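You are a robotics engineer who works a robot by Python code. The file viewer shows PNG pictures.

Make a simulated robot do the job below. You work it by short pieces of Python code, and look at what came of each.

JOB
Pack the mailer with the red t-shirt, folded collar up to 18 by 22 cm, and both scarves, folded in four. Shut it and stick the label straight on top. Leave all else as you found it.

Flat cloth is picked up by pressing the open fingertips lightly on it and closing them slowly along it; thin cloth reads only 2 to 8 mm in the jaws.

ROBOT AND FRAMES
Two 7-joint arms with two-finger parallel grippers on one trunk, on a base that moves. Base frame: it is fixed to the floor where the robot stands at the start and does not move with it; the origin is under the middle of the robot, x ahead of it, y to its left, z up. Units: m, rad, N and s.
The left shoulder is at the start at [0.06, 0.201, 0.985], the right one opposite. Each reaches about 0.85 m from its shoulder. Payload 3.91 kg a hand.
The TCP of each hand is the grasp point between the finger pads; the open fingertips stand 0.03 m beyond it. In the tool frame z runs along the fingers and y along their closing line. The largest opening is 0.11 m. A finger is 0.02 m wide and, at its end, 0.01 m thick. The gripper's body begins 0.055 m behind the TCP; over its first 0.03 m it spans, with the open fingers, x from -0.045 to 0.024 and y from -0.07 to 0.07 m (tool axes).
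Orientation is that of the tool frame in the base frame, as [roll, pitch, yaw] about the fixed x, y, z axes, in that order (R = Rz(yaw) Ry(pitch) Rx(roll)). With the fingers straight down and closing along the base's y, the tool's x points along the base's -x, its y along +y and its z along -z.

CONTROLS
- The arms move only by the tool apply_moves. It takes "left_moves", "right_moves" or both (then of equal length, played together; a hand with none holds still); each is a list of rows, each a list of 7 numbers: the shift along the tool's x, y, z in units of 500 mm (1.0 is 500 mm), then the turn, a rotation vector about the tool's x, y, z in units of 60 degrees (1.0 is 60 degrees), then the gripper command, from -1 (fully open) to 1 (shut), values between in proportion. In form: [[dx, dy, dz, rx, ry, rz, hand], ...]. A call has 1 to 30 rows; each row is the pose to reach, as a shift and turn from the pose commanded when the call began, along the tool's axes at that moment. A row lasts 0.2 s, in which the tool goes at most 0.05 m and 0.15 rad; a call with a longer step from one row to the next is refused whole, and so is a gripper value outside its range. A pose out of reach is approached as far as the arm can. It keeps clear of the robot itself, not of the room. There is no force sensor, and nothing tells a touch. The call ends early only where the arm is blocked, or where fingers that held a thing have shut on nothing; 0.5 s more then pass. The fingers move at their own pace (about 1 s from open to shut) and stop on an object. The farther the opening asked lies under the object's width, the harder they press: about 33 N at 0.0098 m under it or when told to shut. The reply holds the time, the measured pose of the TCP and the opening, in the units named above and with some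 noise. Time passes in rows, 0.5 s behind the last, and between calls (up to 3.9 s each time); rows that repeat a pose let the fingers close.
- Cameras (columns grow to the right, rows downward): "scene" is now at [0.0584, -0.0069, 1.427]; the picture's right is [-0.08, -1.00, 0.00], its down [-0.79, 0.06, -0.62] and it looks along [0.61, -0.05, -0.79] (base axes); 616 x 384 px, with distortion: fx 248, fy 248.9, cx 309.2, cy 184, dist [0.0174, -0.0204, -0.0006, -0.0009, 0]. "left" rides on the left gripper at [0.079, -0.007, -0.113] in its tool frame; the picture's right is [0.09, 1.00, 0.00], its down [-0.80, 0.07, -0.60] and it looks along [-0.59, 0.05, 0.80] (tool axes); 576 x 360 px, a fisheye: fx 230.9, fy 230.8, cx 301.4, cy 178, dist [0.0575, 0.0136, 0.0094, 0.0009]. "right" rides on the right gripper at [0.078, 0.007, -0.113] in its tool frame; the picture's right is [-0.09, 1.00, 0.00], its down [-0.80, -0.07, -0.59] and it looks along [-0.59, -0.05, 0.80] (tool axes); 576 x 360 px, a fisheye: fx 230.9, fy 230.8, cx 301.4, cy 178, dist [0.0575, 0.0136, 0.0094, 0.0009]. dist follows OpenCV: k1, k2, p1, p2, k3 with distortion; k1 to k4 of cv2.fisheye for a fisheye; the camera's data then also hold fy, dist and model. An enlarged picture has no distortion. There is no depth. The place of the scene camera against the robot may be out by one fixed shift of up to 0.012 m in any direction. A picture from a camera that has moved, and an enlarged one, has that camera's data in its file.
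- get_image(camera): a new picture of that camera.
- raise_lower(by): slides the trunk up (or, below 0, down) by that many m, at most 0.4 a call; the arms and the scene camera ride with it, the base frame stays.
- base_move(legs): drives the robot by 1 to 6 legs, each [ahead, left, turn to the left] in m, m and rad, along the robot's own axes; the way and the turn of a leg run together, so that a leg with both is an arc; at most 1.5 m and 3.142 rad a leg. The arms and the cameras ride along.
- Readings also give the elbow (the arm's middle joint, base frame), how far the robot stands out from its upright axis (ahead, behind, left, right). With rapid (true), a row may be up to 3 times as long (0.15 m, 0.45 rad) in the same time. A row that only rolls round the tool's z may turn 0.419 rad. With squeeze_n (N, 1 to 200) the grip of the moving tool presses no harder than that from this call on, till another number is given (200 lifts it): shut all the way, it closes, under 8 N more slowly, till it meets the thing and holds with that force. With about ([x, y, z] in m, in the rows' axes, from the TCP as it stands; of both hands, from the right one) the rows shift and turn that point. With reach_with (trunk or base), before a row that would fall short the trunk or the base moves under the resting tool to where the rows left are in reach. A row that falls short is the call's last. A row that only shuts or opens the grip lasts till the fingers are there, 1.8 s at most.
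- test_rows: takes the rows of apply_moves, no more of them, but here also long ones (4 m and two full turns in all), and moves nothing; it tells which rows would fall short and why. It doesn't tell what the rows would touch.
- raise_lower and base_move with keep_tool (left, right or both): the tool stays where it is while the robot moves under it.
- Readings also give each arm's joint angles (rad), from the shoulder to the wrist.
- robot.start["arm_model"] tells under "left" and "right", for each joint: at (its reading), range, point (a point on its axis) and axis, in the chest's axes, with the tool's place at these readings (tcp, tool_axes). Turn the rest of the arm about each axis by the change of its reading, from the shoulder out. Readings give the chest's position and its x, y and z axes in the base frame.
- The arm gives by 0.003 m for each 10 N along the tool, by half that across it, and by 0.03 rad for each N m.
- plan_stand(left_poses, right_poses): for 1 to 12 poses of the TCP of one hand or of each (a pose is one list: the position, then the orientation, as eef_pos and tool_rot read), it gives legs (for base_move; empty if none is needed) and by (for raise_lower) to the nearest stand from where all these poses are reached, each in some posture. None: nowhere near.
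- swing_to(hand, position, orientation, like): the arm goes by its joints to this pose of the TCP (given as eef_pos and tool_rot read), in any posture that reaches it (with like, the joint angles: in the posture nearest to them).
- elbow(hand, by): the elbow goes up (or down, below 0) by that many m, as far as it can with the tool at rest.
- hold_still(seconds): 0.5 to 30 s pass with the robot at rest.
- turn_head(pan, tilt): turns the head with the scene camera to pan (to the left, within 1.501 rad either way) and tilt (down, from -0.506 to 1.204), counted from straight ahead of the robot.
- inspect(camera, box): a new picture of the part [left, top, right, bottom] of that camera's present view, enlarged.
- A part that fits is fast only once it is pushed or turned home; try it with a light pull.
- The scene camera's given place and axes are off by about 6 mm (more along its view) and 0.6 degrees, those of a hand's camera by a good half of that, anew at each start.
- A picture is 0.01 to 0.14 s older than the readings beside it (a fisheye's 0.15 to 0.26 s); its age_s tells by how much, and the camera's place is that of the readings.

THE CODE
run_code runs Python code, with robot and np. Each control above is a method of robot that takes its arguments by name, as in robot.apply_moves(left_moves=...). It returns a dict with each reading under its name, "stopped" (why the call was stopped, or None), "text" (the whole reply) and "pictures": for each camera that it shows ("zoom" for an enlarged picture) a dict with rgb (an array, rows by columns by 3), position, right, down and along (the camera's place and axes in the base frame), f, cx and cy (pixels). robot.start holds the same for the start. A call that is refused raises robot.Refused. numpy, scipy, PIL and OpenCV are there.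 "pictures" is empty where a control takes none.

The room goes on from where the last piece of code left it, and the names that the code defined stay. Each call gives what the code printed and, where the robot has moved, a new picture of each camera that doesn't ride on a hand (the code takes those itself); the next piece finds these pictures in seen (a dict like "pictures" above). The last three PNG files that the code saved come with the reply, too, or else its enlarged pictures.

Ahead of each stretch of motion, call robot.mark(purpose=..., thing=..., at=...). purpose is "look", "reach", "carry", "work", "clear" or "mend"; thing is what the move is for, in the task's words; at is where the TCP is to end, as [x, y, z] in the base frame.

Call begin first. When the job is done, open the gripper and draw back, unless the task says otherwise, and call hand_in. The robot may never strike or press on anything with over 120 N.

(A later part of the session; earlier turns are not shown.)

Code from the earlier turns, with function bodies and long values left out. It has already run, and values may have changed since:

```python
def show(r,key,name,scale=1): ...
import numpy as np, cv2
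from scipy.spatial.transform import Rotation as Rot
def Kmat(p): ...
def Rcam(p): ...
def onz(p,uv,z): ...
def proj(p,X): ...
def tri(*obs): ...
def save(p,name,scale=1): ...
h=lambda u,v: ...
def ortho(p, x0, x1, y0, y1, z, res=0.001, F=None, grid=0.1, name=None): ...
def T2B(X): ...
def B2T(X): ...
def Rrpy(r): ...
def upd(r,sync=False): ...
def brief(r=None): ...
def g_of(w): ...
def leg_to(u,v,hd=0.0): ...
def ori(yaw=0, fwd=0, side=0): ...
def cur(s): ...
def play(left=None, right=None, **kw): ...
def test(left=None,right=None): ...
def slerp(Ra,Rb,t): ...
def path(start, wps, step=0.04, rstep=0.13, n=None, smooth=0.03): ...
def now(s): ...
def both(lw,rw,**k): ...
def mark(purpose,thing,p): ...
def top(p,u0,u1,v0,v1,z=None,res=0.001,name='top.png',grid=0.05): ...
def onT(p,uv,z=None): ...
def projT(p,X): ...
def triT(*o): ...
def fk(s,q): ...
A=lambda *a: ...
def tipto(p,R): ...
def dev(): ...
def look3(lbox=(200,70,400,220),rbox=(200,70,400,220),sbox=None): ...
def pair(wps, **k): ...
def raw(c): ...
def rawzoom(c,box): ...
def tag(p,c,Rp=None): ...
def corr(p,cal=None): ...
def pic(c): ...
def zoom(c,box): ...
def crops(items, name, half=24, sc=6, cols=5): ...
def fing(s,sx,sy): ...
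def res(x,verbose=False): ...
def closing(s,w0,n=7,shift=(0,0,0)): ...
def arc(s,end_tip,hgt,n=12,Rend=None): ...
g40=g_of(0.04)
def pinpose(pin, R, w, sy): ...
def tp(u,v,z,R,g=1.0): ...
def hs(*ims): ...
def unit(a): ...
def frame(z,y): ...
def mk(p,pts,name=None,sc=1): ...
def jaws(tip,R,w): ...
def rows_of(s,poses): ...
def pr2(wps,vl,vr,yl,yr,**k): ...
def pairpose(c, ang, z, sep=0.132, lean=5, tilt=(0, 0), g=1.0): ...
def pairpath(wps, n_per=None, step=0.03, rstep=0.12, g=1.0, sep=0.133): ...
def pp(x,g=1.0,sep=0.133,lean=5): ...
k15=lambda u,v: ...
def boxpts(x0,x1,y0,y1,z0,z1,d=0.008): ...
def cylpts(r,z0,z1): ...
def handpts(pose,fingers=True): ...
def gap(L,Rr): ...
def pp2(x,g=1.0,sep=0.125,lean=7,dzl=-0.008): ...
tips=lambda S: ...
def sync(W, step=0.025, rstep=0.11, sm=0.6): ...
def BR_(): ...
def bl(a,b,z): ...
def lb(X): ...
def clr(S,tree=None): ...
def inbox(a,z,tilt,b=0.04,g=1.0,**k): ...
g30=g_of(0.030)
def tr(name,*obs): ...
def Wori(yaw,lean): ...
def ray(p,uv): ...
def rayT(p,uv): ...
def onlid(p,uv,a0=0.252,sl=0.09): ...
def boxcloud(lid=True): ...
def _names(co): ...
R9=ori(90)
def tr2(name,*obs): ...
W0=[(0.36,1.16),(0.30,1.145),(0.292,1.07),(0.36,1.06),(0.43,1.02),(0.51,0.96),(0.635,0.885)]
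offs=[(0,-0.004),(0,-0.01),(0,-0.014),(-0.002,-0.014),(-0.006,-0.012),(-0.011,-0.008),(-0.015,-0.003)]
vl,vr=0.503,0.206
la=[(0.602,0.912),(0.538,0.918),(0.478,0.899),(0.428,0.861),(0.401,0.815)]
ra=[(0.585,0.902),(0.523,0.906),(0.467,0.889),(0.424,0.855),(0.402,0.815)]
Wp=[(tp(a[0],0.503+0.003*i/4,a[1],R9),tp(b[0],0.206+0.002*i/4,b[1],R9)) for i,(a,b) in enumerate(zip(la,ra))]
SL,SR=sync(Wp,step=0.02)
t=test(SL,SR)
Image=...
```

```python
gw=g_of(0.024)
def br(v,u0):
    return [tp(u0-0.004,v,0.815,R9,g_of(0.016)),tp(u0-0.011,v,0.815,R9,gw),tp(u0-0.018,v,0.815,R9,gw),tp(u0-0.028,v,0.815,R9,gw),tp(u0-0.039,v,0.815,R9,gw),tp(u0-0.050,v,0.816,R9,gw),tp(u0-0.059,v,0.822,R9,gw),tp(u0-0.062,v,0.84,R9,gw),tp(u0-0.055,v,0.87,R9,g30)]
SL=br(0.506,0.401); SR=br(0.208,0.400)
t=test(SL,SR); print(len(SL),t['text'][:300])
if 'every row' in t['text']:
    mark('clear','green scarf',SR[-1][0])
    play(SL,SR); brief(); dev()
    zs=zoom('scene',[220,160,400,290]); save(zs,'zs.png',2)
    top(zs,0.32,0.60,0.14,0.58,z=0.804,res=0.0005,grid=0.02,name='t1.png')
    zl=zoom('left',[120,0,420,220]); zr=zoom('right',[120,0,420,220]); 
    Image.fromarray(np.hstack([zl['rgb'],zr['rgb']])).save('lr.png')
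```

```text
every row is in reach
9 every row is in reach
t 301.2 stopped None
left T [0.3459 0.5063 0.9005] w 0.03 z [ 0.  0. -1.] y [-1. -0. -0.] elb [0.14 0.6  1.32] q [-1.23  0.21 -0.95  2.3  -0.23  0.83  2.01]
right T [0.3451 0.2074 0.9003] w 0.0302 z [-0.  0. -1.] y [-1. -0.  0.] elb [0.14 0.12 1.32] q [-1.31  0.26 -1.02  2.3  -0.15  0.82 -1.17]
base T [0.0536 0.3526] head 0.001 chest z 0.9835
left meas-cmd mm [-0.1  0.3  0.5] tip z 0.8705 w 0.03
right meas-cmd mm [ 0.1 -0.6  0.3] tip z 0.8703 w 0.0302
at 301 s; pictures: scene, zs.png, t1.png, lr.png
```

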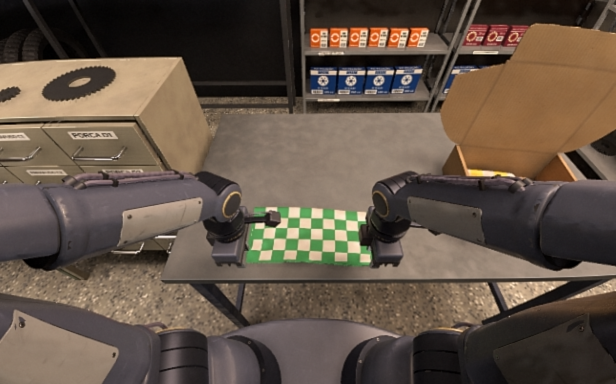

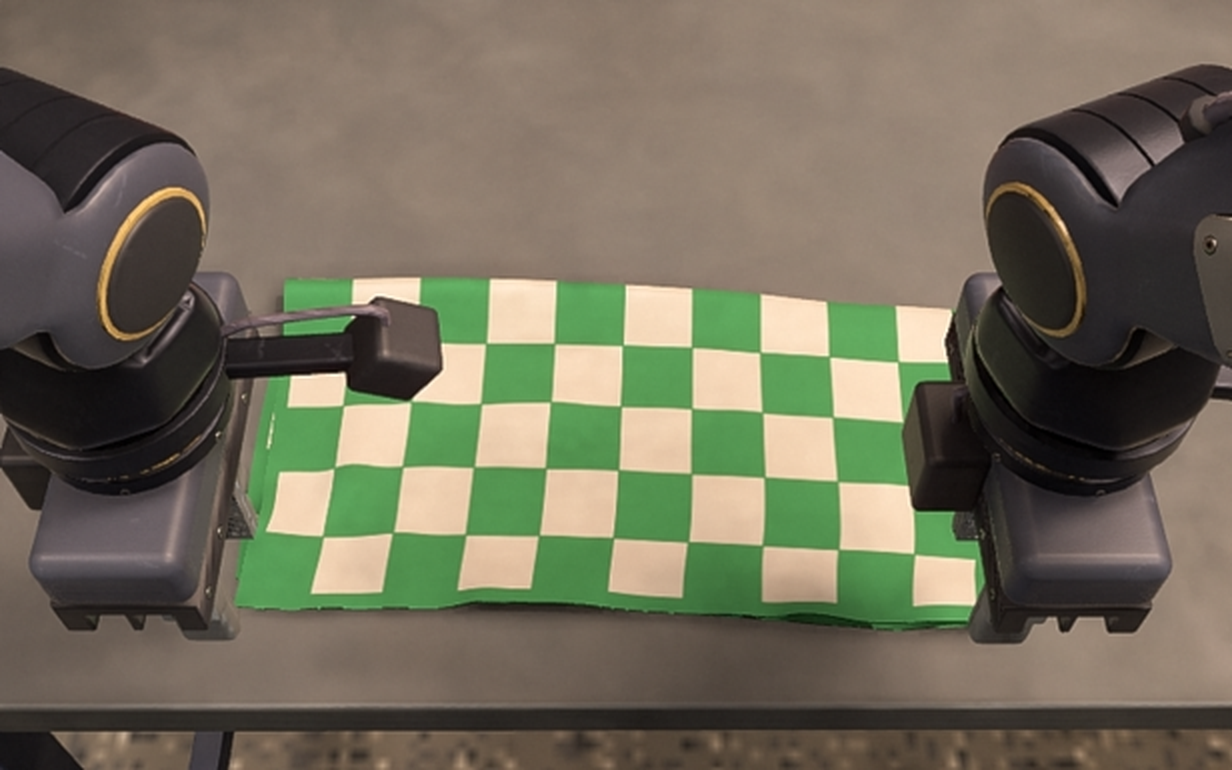

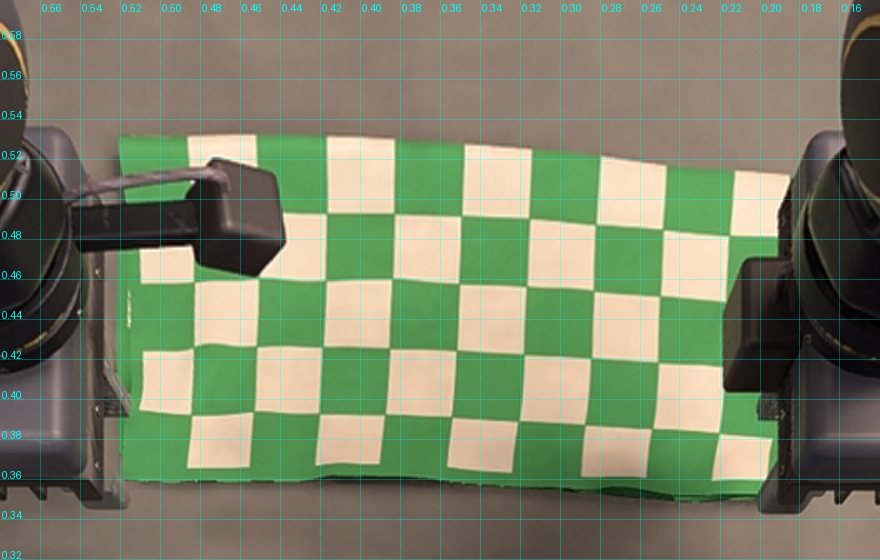

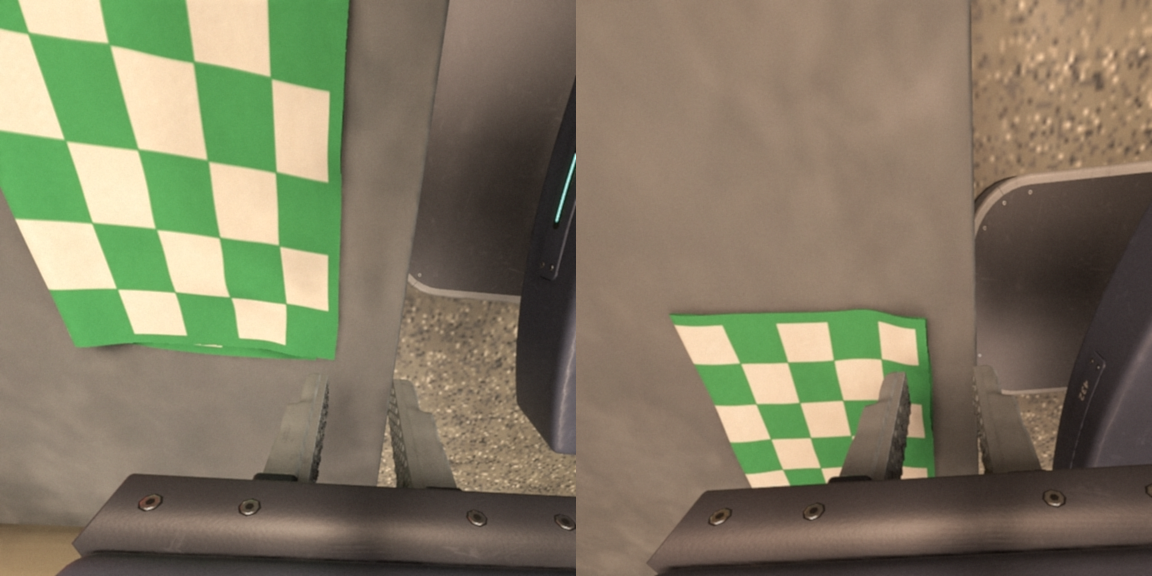

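```python
for uv in [(617,470),(613,537),(620,408),(622,346),(625,285),(609,594),(607,606)]:
    print(uv,onT(zs,h(*uv),0.8035))
l_,r_=pp([0.442,0.3525,0.80,-3,0],g40,0.132,5)
print(tips([l_]),l_[1].round(2),tips([r_]),r_[1].round(2))
```

```text
(617, 470) [0.4253 0.3524 0.8035]
(613, 537) [0.3924 0.3543 0.8035]
(620, 408) [0.4578 0.3508 0.8035]
(622, 346) [0.4922 0.3497 0.8035]
(625, 285) [0.5283 0.348  0.8035]
(609, 594) [0.3659 0.3561 0.8035]
(607, 606) [0.3605 0.3569 0.8035]
[[0.3761 0.356  0.8   ]] [[-0.99  0.05  0.09]
 [ 0.05  1.   -0.  ]
 [-0.09  0.   -1.  ]] [[0.5079 0.349  0.8   ]] [[ 0.99 -0.05 -0.09]
 [-0.05 -1.    0.  ]
 [-0.09  0.   -1.  ]]
at 301 s; pictures: none, as the robot has not moved
```

```python
g48=g_of(0.048)
C0=[0.4425,0.3524,0.7997,-3,0]
l1,r1=pp([C0[0],C0[1],0.83,-3,0],g48,0.131,5); l2,r2=pp(C0,g48,0.131,5); l15,r15=pp([C0[0],C0[1],0.81,-3,0],g48,0.131,5)
Wp=[(tp(0.355,0.45,0.872,slerp(R9,l1[1],0.5),g40),tp(0.46,0.235,0.875,slerp(R9,r1[1],0.5),g40)),
    (tp(0.37,0.385,0.855,slerp(R9,l1[1],0.9),g48),tp(0.515,0.31,0.858,slerp(R9,r1[1],0.9),g48)),(l1,r1),(l15,r15)]
SL,SR=sync(Wp,step=0.025,rstep=0.14); SL.append(l2); SR.append(r2)
gp=gap(SL,SR); print(gp)
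t=test(SL,SR); print(len(SL),t['text'][:300])
if 'every row' in t['text'] and gp.min()>0.008:
    mark('reach','green scarf, middle of the folded strip',r2[0])
    play(SL,SR); brief(); dev()
    zl=zoom('left',[180,40,420,220]); zr=zoom('right',[180,40,420,220]); 
    Image.fromarray(np.hstack([zl['rgb'],zr['rgb']])).save('lr.png')
```

```text
[0.12  0.111 0.109 0.115 0.107 0.103 0.091 0.07  0.047 0.042 0.045 0.036 0.031 0.029 0.029]
every row is in reach
15 every row is in reach
t 304.7 stopped None
left T [0.3748 0.356  0.833 ] w 0.0462 z [ 0.09 -0.01 -1.  ] y [ 0.05  1.   -0.  ] elb [0.23 0.48 1.29] q [-1.    0.66 -0.37  2.13 -0.19  0.54  0.78]
right T [0.5103 0.3488 0.8325] w 0.0482 z [-0.09  0.   -1.  ] y [-0.05 -1.    0.  ] elb [0.32 0.23 1.24] q [-0.68  0.9  -0.34  1.56 -0.02  0.94 -2.62]
base T [0.0536 0.3525] head 0.001 chest z 0.984
left meas-cmd mm [0.4 0.  3.4] tip z 0.8031 w 0.0462
right meas-cmd mm [-0.2  0.   2.9] tip z 0.8026 w 0.0482
at 305 s; pictures: scene, lr.png
```

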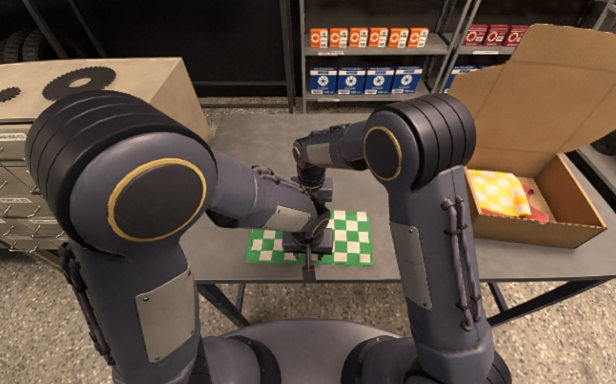

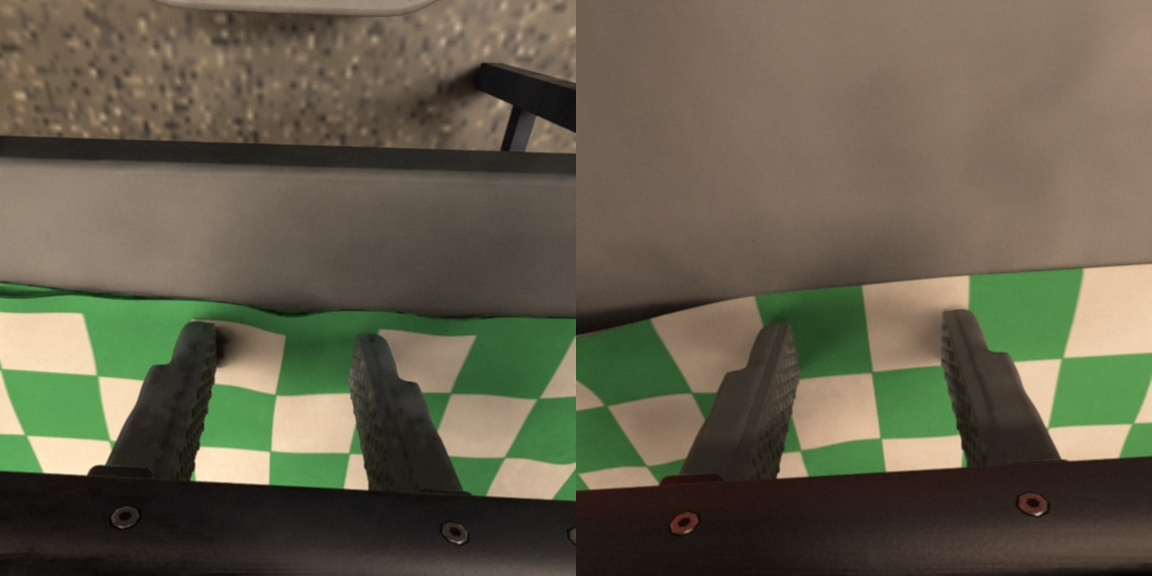

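```python
play(closing('left',0.048,6),closing('right',0.048,6)); dev()
zl=zoom('left',[220,80,380,200]); zr=zoom('right',[220,80,380,200]); 
Image.fromarray(np.hstack([zl['rgb'],zr['rgb']])).save('lr.png')
zs=zoom('scene',[220,160,400,290]); save(zs,'zs.png',1.5)
```

```text
left meas-cmd mm [0.2 0.2 3.5] tip z 0.8032 w 0.0087
right meas-cmd mm [ 0.  -0.1  2.8] tip z 0.8025 w 0.0062
at 317 s; pictures: scene, lr.png, zs.png
```

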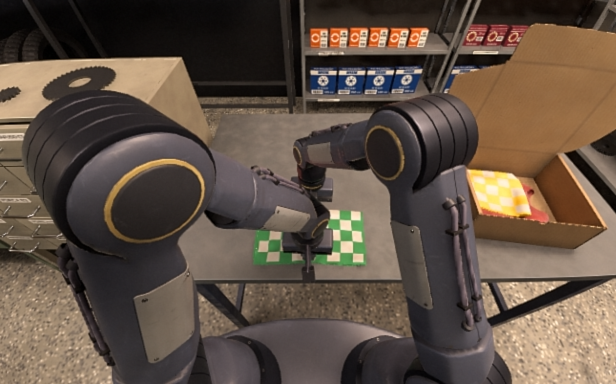

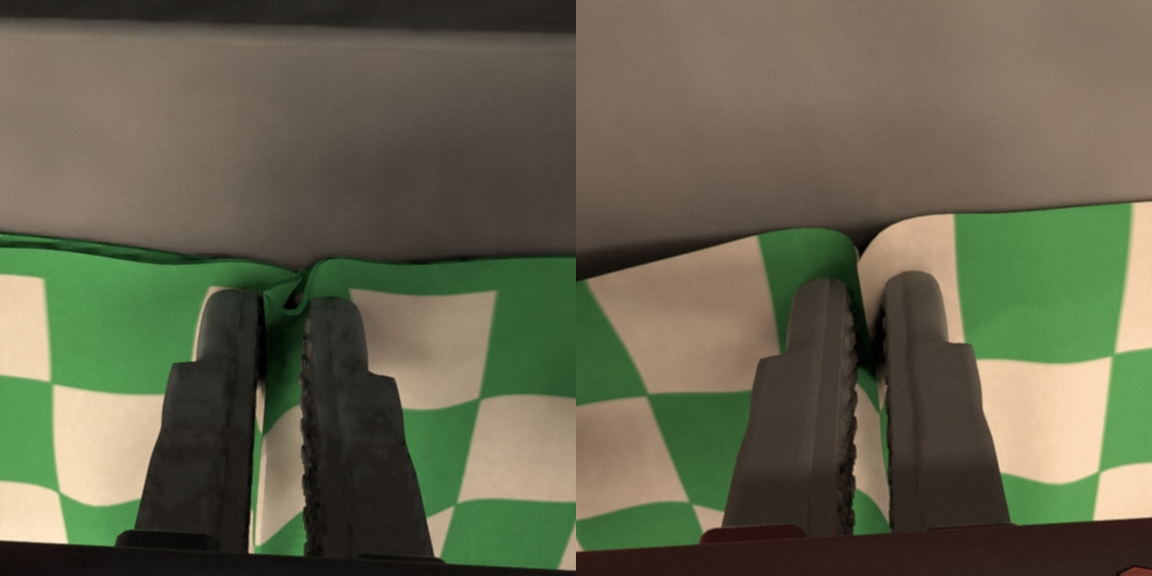

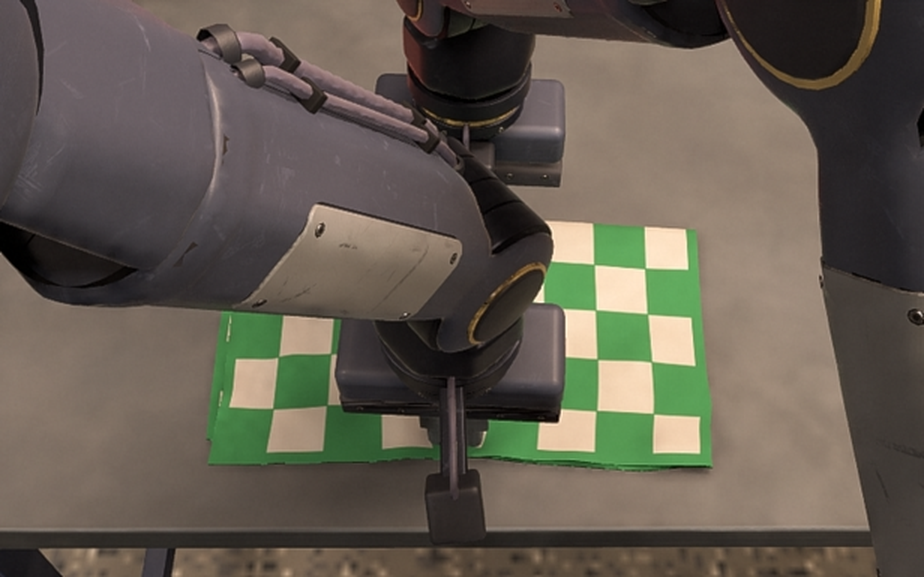

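```python
Wp=[pp([C0[0],C0[1],0.812,-3,0],1.0,0.129,5),pp([C0[0],C0[1],0.85,-3,0],1.0,0.126,6),pp([C0[0],C0[1],0.89,-3,0],1.0,0.125,7)]
SL,SR=sync(Wp,step=0.014)
gp=gap(SL,SR); print(gp)
t=test(SL,SR); print(len(SL),t['text'][:300])
if 'every row' in t['text'] and gp.min()>0.008:
    mark('work','green scarf, second fold',SR[-1][0])
    play(SL,SR); dev()
    zl=zoom('left',[180,40,420,220]); zr=zoom('right',[180,40,420,220]); 
    Image.fromarray(np.hstack([zl['rgb'],zr['rgb']])).save('lr.png')
    zs=zoom('scene',[220,160,400,290]); save(zs,'zs.png',1.5)
```

```text
[0.027 0.027 0.027 0.028 0.029 0.029 0.03 ]
every row is in reach
7 every row is in reach
left meas-cmd mm [ 0.   0.6 -0.2] tip z 0.8898 w 0.0025
right meas-cmd mm [-0.2 -0.  -0.5] tip z 0.8895 w 0.0059
at 320 s; pictures: scene, lr.png, zs.png
```

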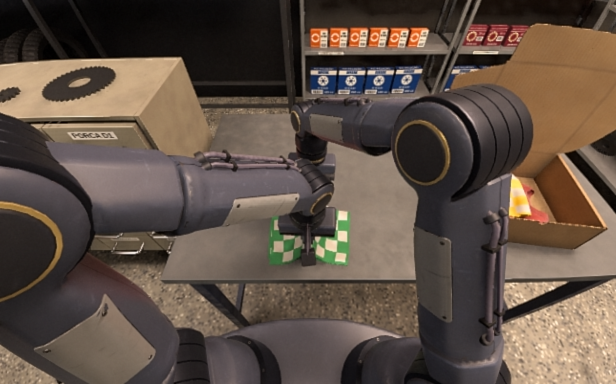

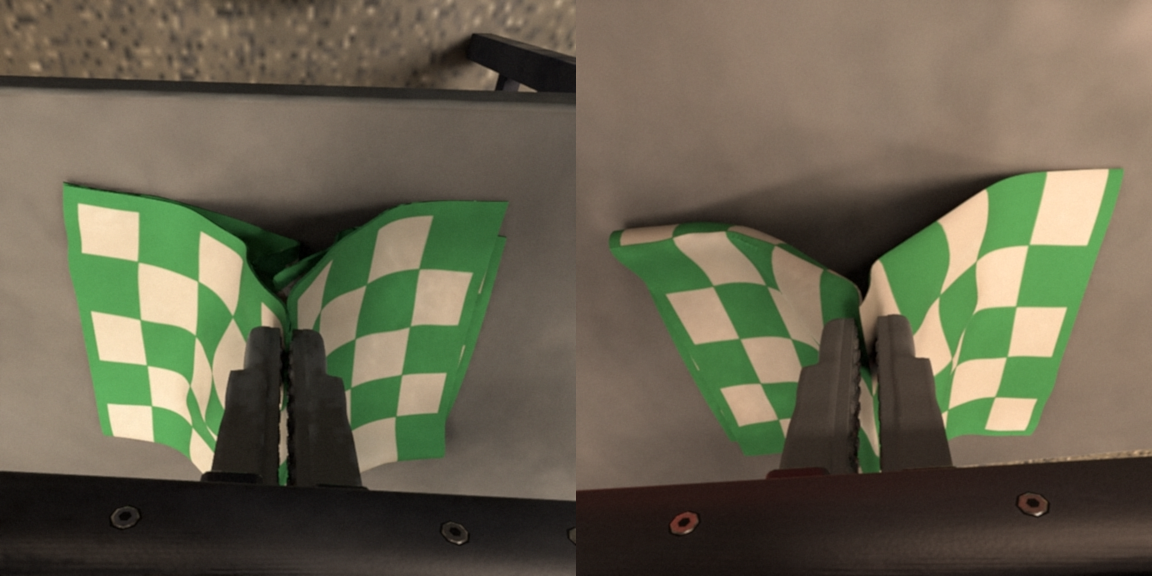

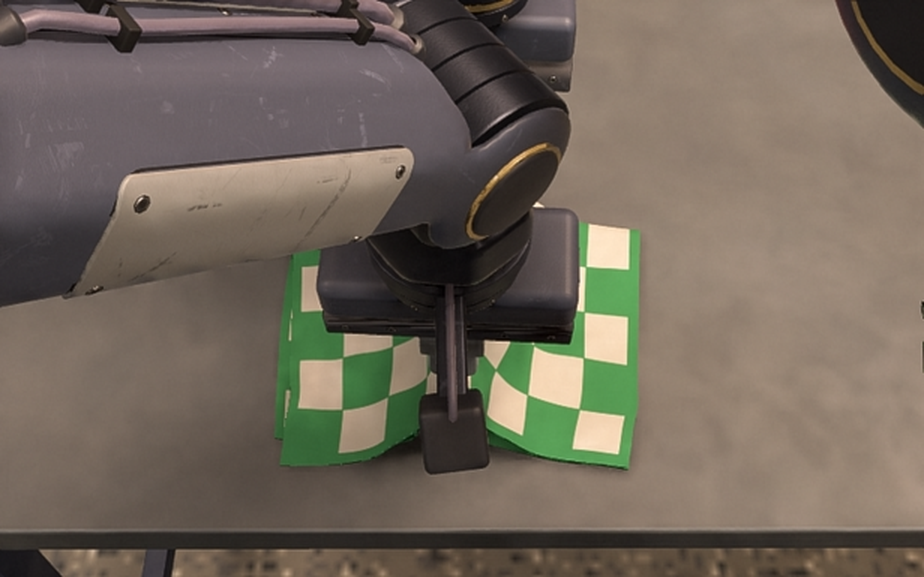

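```python
zl=zoom('left',[240,85,360,165]); save(zl,'zl.png',2)
zs=zoom('scene',[265,230,355,275]); save(zs,'zs.png',2)
```

```text
at 320 s; pictures: zl.png, zs.png
```

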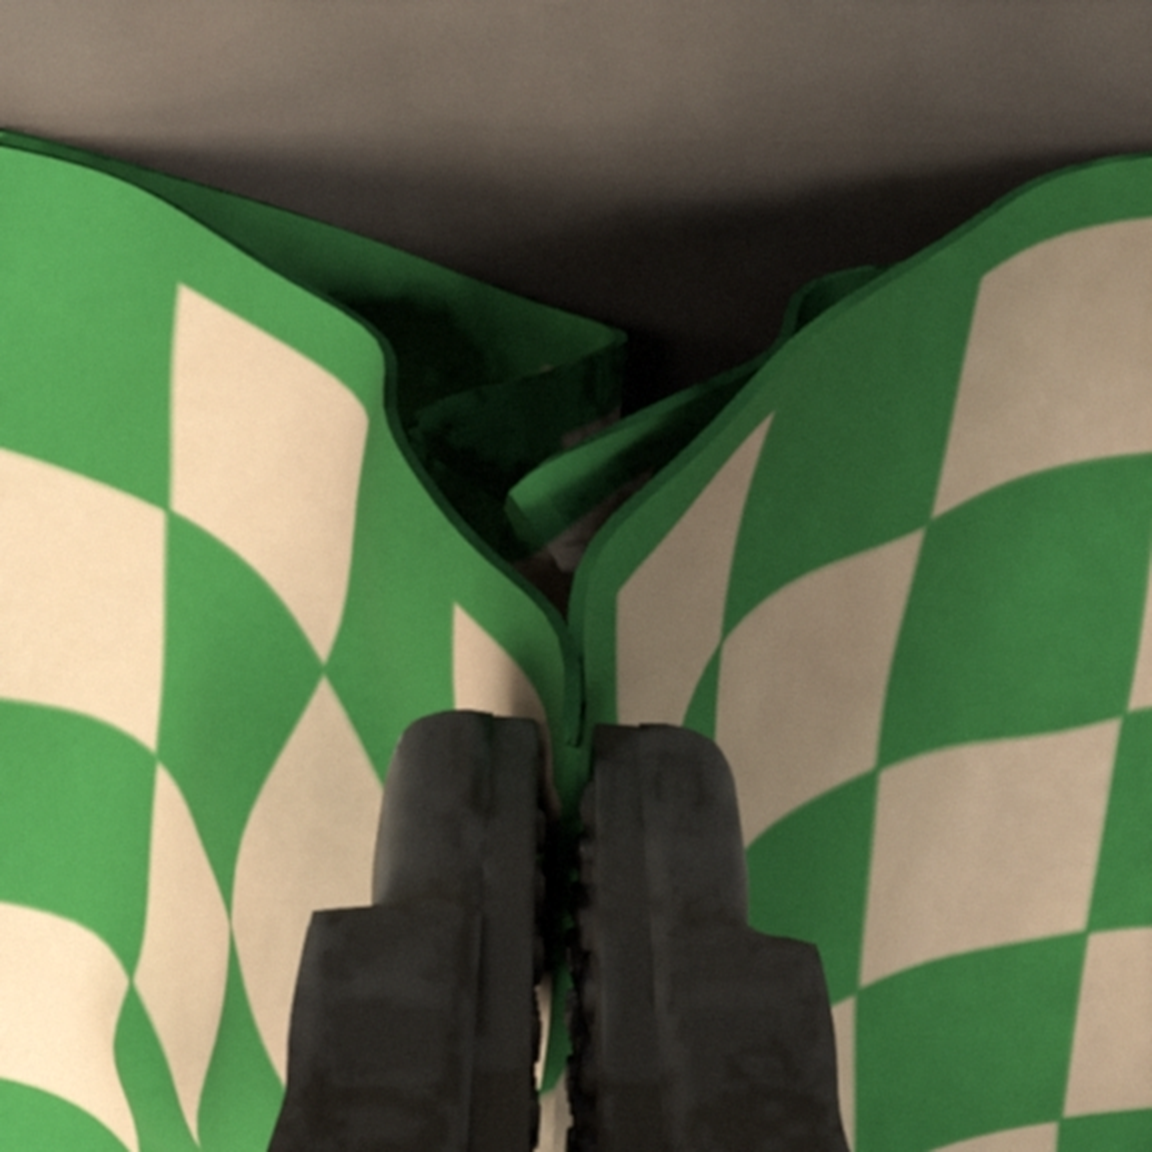

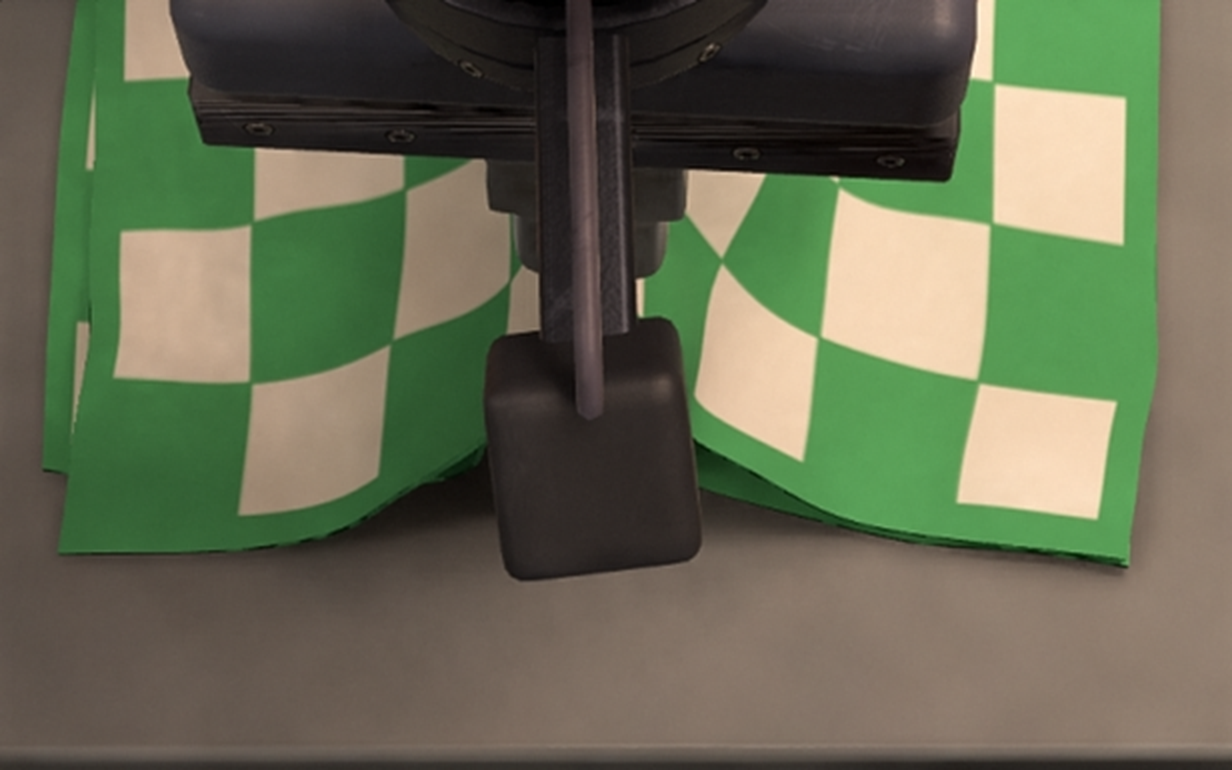

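```python
print(onT(zs,h(60,552),0.803),onT(zs,h(44,470),0.802),onT(zs,h(1128,563),0.803))
Rz3=Rot.from_euler('z',-3,degrees=True).as_matrix(); RLd=Rz3@ori(0,10,0)
pl0=tips([now('left')])[0]; print(pl0)
rq=now('right'); rt0=tips([rq])[0]
SL=[(cur('left')[0],cur('left')[1],g_of(0.03)),tp(0.381,0.3555,0.878,slerp(cur('left')[1],RLd,0.4),g_of(0.044)),tp(0.383,0.3555,0.858,slerp(cur('left')[1],RLd,0.8),g_of(0.046)),tp(0.385,0.3555,0.838,RLd,g_of(0.046)),tp(0.386,0.3555,0.821,RLd,g_of(0.046)),tp(0.386,0.3555,0.812,RLd,g_of(0.046))]
SR=[tp(rt0[0],rt0[1],rt0[2]-d,rq[1]) for d in(0,0.002,0.005,0.008,0.01,0.01)]
gp=gap(SL,SR); print(gp)
t=test(SL,SR); print(t['text'][:300])
if 'every row' in t['text'] and gp.min()>0.008:
    mark('mend','green scarf, near end of the second fold',SL[-1][0])
    play(SL,SR); dev()
    zl=zoom('left',[180,40,420,220]); zr=zoom('right',[180,40,420,220]); 
    Image.fromarray(np.hstack([zl['rgb'],zr['rgb']])).save('lr.png')
    zs=zoom('scene',[250,200,370,280]); save(zs,'zs.png',1.5)
```

```text
[0.355 0.458 0.803] [0.3715 0.4629 0.802 ] [0.3524 0.2574 0.803 ]
[0.3801 0.3557 0.89  ]
[0.03  0.033 0.036 0.038 0.04  0.043]
every row is in reach
every row is in reach
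left meas-cmd mm [ 0.   0.4 -0.1] tip z 0.8119 w 0.0462
right meas-cmd mm [-0.5  0.3 -0.9] tip z 0.8791 w 0.0059
at 322 s; pictures: scene, lr.png, zs.png
```

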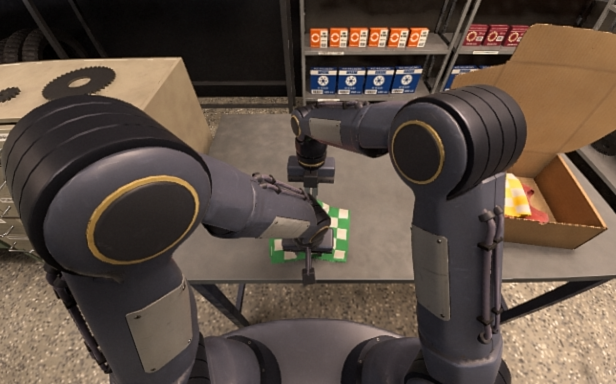

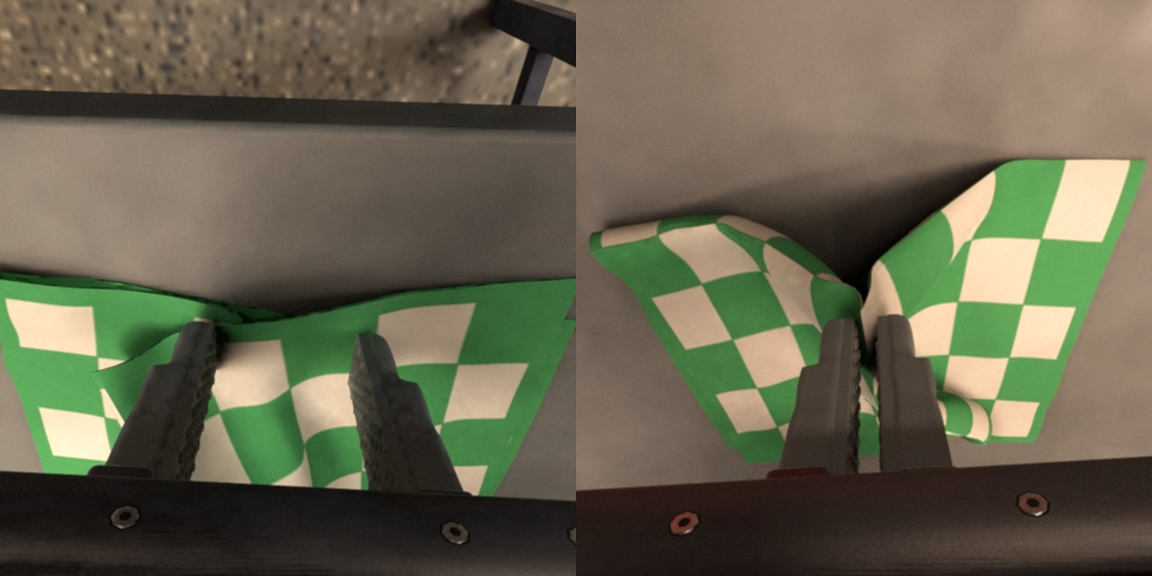

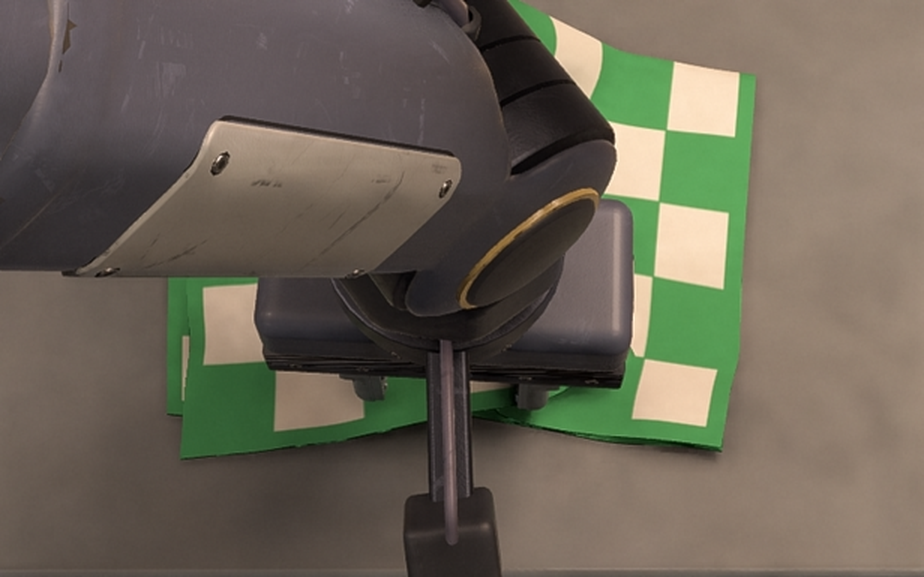

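```python
zl=zoom('left',[200,90,340,200]); save(zl,'zl.png',2)
pl=pic('left'); pr=pic('right'); save(pl,'l.png',2)
zr=zoom('right',[170,50,430,215]); save(zr,'zr.png',2)
```

```text
at 322 s; pictures: zl.png, l.png, zr.png
```

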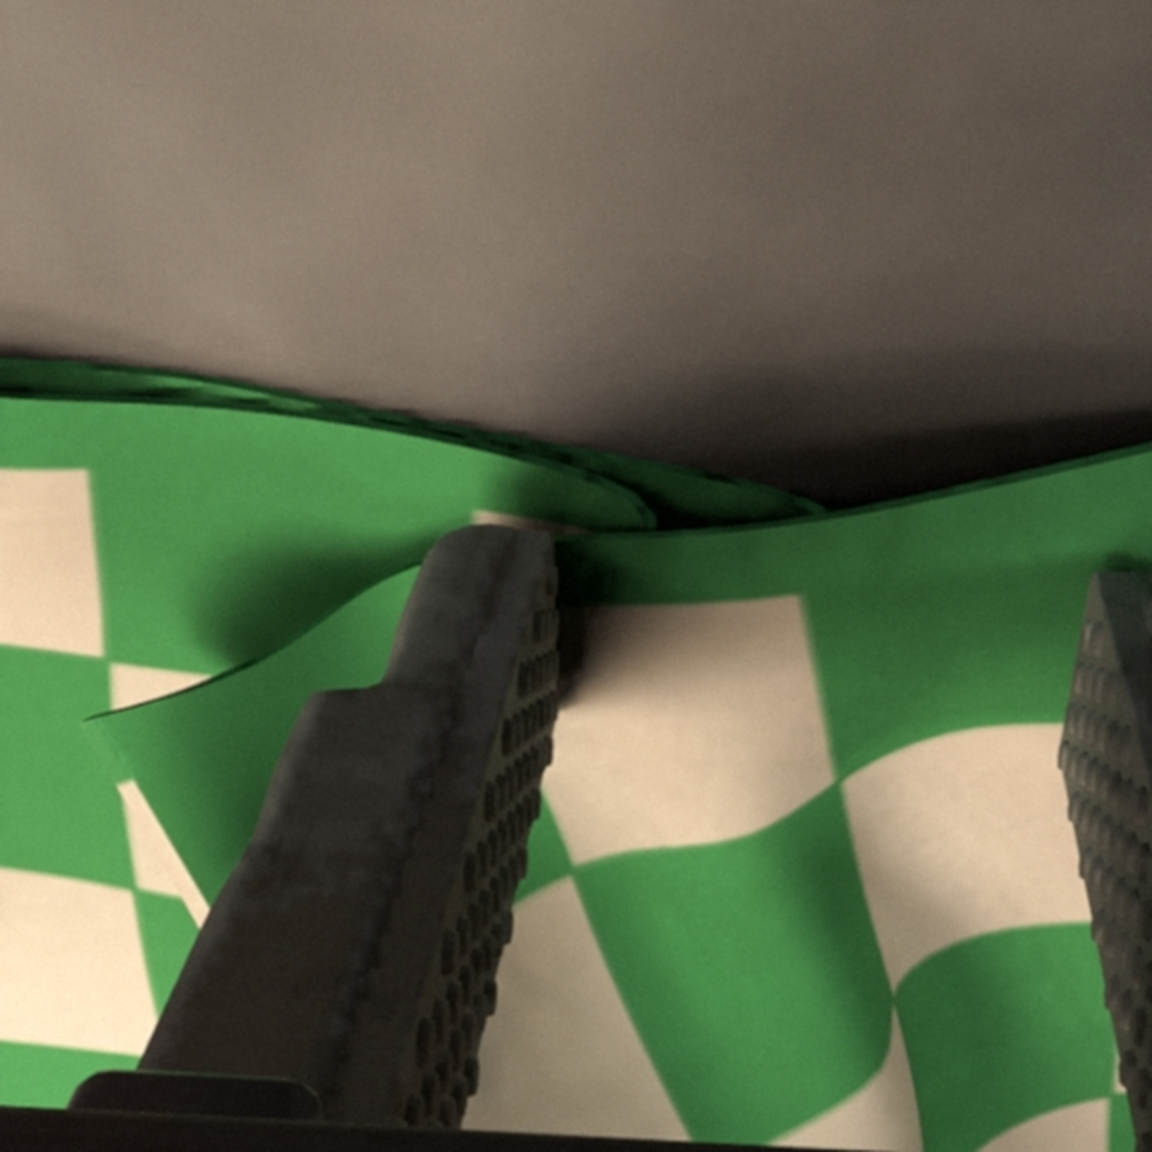

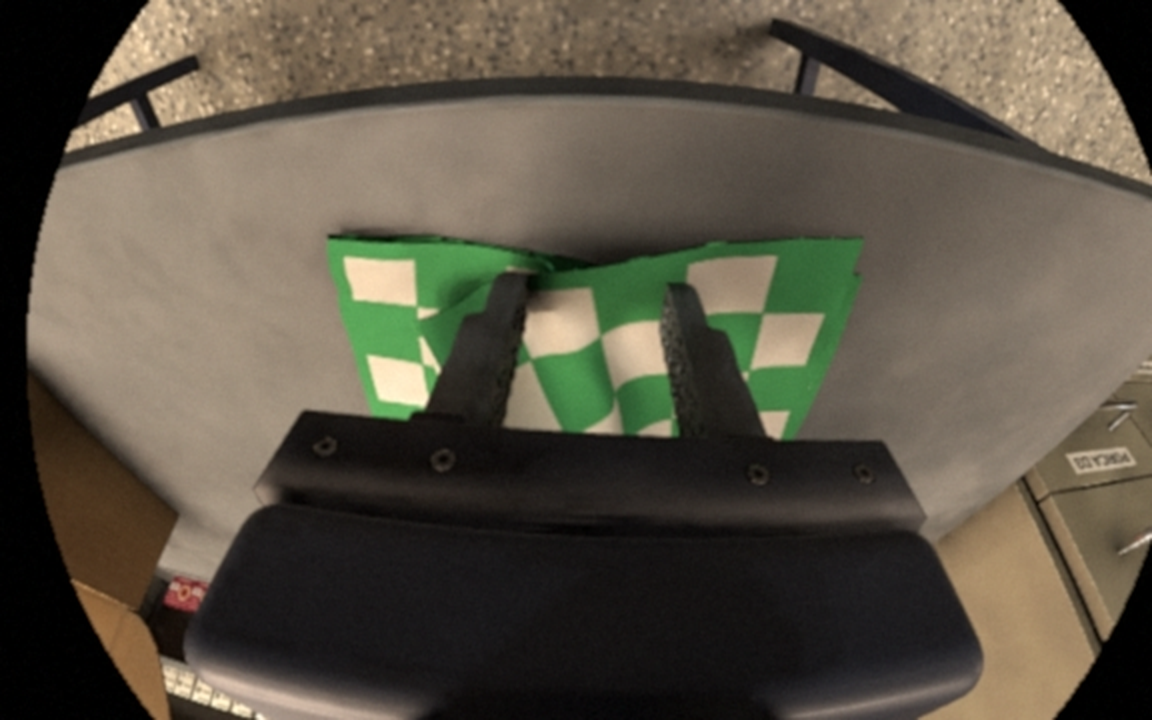

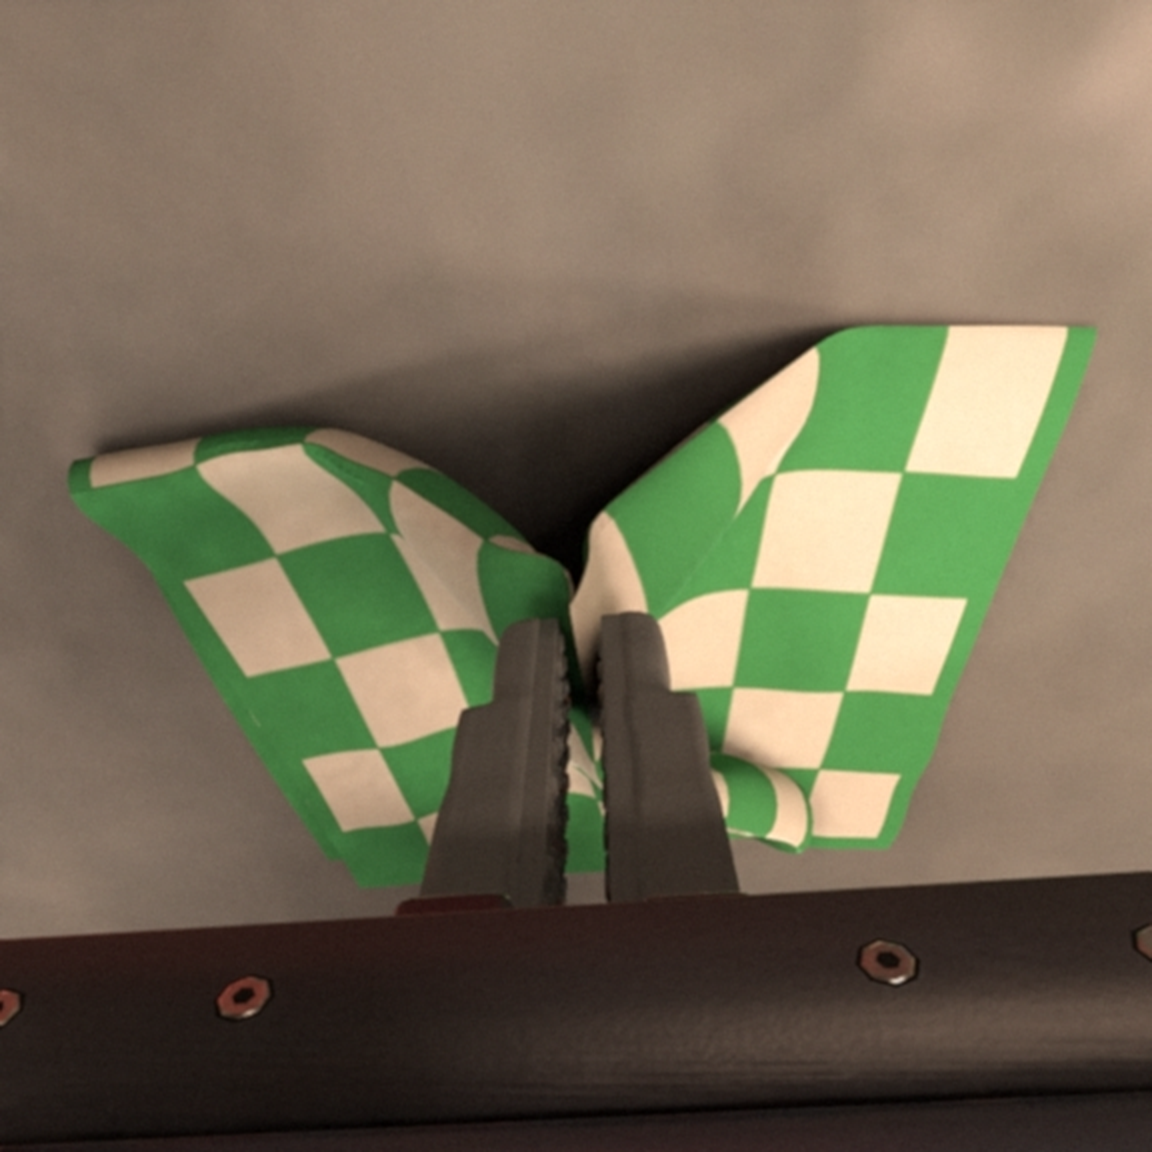

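```python
rq=now('right'); rt0=tips([rq])[0]; Rr5=rq[1]
g22=g_of(0.022)
Wa=[(tp(0.388,0.362,0.835,RLd,g40),tp(*rt0,Rr5)),(tp(0.398,0.415,0.832,RLd,g22),tp(*rt0,Rr5)),(tp(0.402,0.432,0.812,RLd,g22),tp(*rt0,Rr5))]
SL,SR=sync(Wa,step=0.022); SL.append(tp(0.402,0.432,0.8008,RLd,g22)); SR.append(SR[-1])
SL.append(SL[-1]); SR.append(SR[-1])
for s_ in np.linspace(0,1,8)[1:]:
    d_=0.08*s_; half=0.103+d_/2
    zt=0.805+(rt0[2]-0.805)*np.sqrt(max(0.1435**2-half**2,0)/(0.1435**2-0.103**2))
    SL.append(tp(0.402+0.003*s_,0.432+d_,0.8008,RLd,g22)); SR.append(tp(rt0[0]+0.002*s_,rt0[1]+d_/2,max(zt,0.812),Rr5))
SL.append(tp(0.404,0.511,0.82,RLd,g30)); SR.append(SR[-1])
print(tips(SR)[-8:].round(3))
gp=gap(SL,SR); print(gp)
t=test(SL,SR); print(t['text'][:300])
if 'every row' in t['text'] and gp.min()>0.008:
    mark('mend','green scarf, draw the pleat out',SL[-1][0])
    play(SL,SR); dev()
    zl=zoom('left',[100,40,400,220]); zr=zoom('right',[160,40,440,220]); 
    Image.fromarray(np.hstack([zl['rgb'],zr['rgb']])).save('lr.png')
    zs=zoom('scene',[220,190,380,290]); save(zs,'zs.png',2)
    top(zs,0.32,0.60,0.20,0.60,z=0.804,res=0.0005,grid=0.02,name='t1.png')
```

```text
[[0.505 0.355 0.875]
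 [0.505 0.361 0.87 ]
 [0.506 0.366 0.864]
 [0.506 0.372 0.857]
 [0.506 0.378 0.848]
 [0.507 0.383 0.836]
 [0.507 0.389 0.814]
 [0.507 0.389 0.814]]
[0.036 0.033 0.031 0.029 0.038 0.042 0.042 0.041 0.04  0.039 0.038 0.037 0.036 0.037 0.037]
every row is in reach
every row is in reach
left meas-cmd mm [ 0.   0.9 -0.3] tip z 0.8197 w 0.03
right meas-cmd mm [-0.6  0.7 -0.1] tip z 0.8139 w 0.0059
at 326 s; pictures: scene, lr.png, zs.png, t1.png
```

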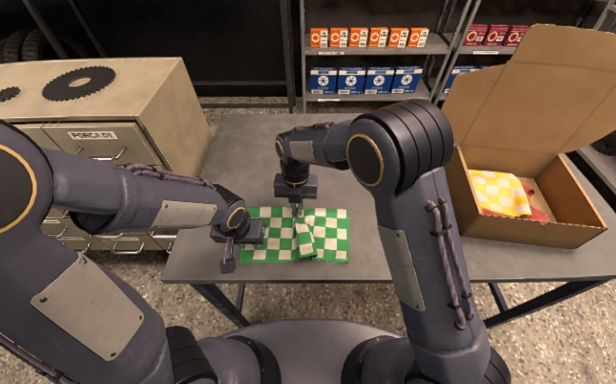

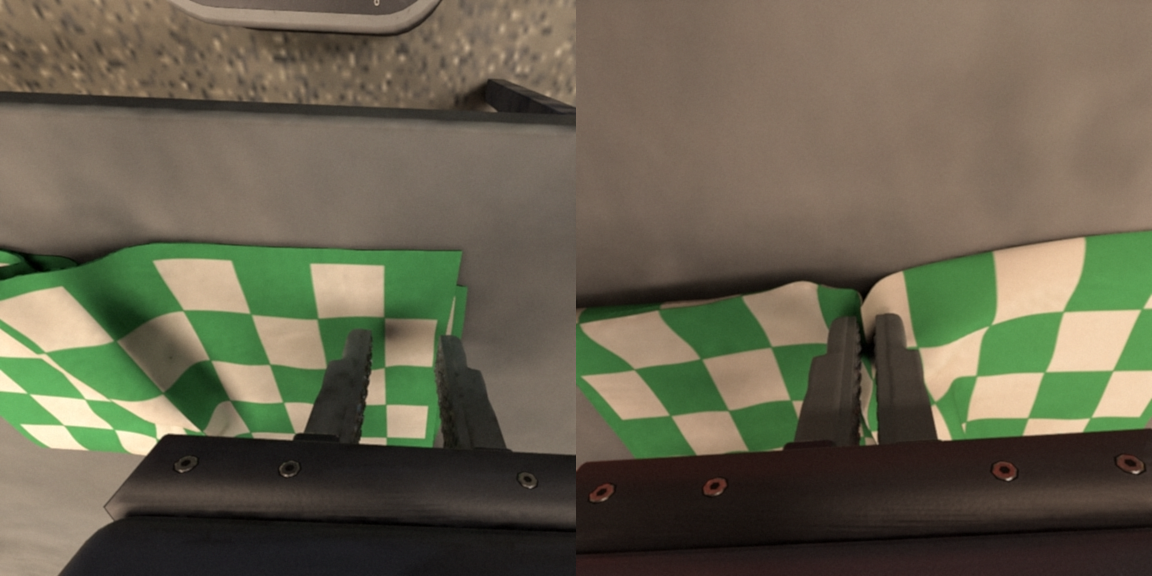

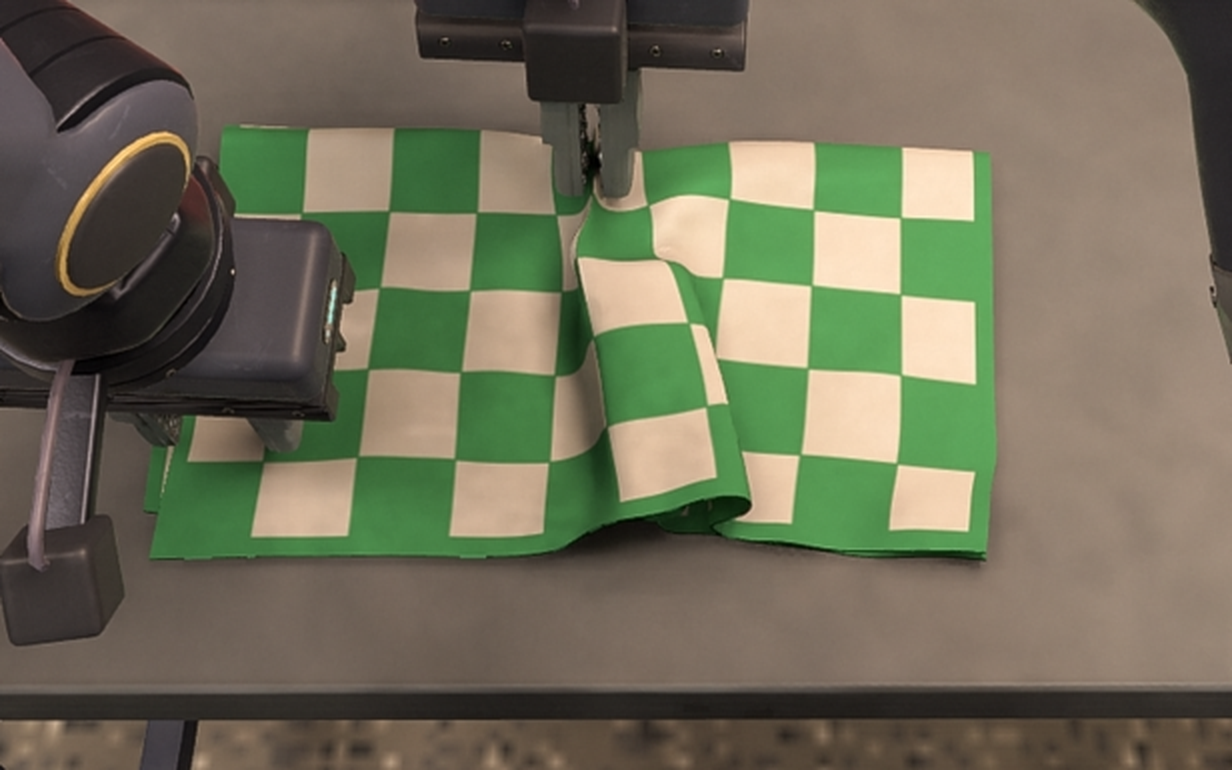

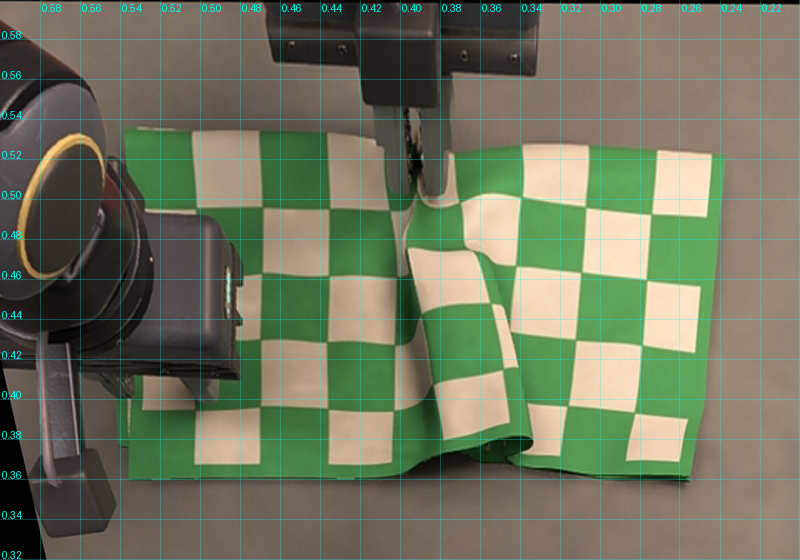

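```python
rq=now('right'); rt0=tips([rq])[0]; Rr5=Rz3@ori(180,-5,0); g64=g_of(0.064)
SL=[tp(0.418,0.510,0.815,RLd,g22),tp(0.425,0.510,0.806,RLd,g22),tp(0.425,0.510,0.8008,RLd,g22),tp(0.425,0.510,0.8008,RLd,g22)]
SR=[tp(rt0[0],rt0[1],0.815,rq[1],g_of(0.02)),tp(rt0[0],rt0[1],0.818,rq[1],g_of(0.04)),tp(rt0[0],rt0[1],0.824,rq[1],g_of(0.055)),tp(rt0[0],rt0[1],0.83,rq[1],g64)]
for s_ in np.linspace(0,1,6)[1:]:
    SL.append(tp(0.425,0.510+0.056*s_,0.8008,RLd,g22)); SR.append(tp(rt0[0]+0.003*s_,rt0[1]+0.023*s_,0.83+0.005*s_,slerp(rq[1],Rr5,s_),g64))
SL+= [tp(0.424,0.566,0.815,RLd,g22),tp(0.415,0.555,0.835,RLd,g30)]; SR+=[SR[-1]]*2
gp=gap(SL,SR); print(gp)
t=test(SL,SR); print(t['text'][:300])
if 'every row' in t['text'] and gp.min()>0.008:
    mark('mend','green scarf, draw the strip flat',SL[-1][0])
    play(SL,SR); dev()
    zl=zoom('left',[60,40,400,220]); zr=zoom('right',[160,40,440,220]); 
    Image.fromarray(np.hstack([zl['rgb'],zr['rgb']])).save('lr.png')
    zs=zoom('scene',[205,190,365,290]); save(zs,'zs.png',2)
    top(zs,0.32,0.60,0.22,0.62,z=0.804,res=0.0005,grid=0.02,name='t1.png')
```

```text
[0.026 0.021 0.021 0.021 0.027 0.03  0.03  0.031 0.032 0.031 0.035]
every row is in reach
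every row is in reach
left meas-cmd mm [-0.3  1.3 -0.3] tip z 0.8347 w 0.03
right meas-cmd mm [-0.1  0.8  0. ] tip z 0.835 w 0.0641
at 329 s; pictures: scene, lr.png, zs.png, t1.png
```

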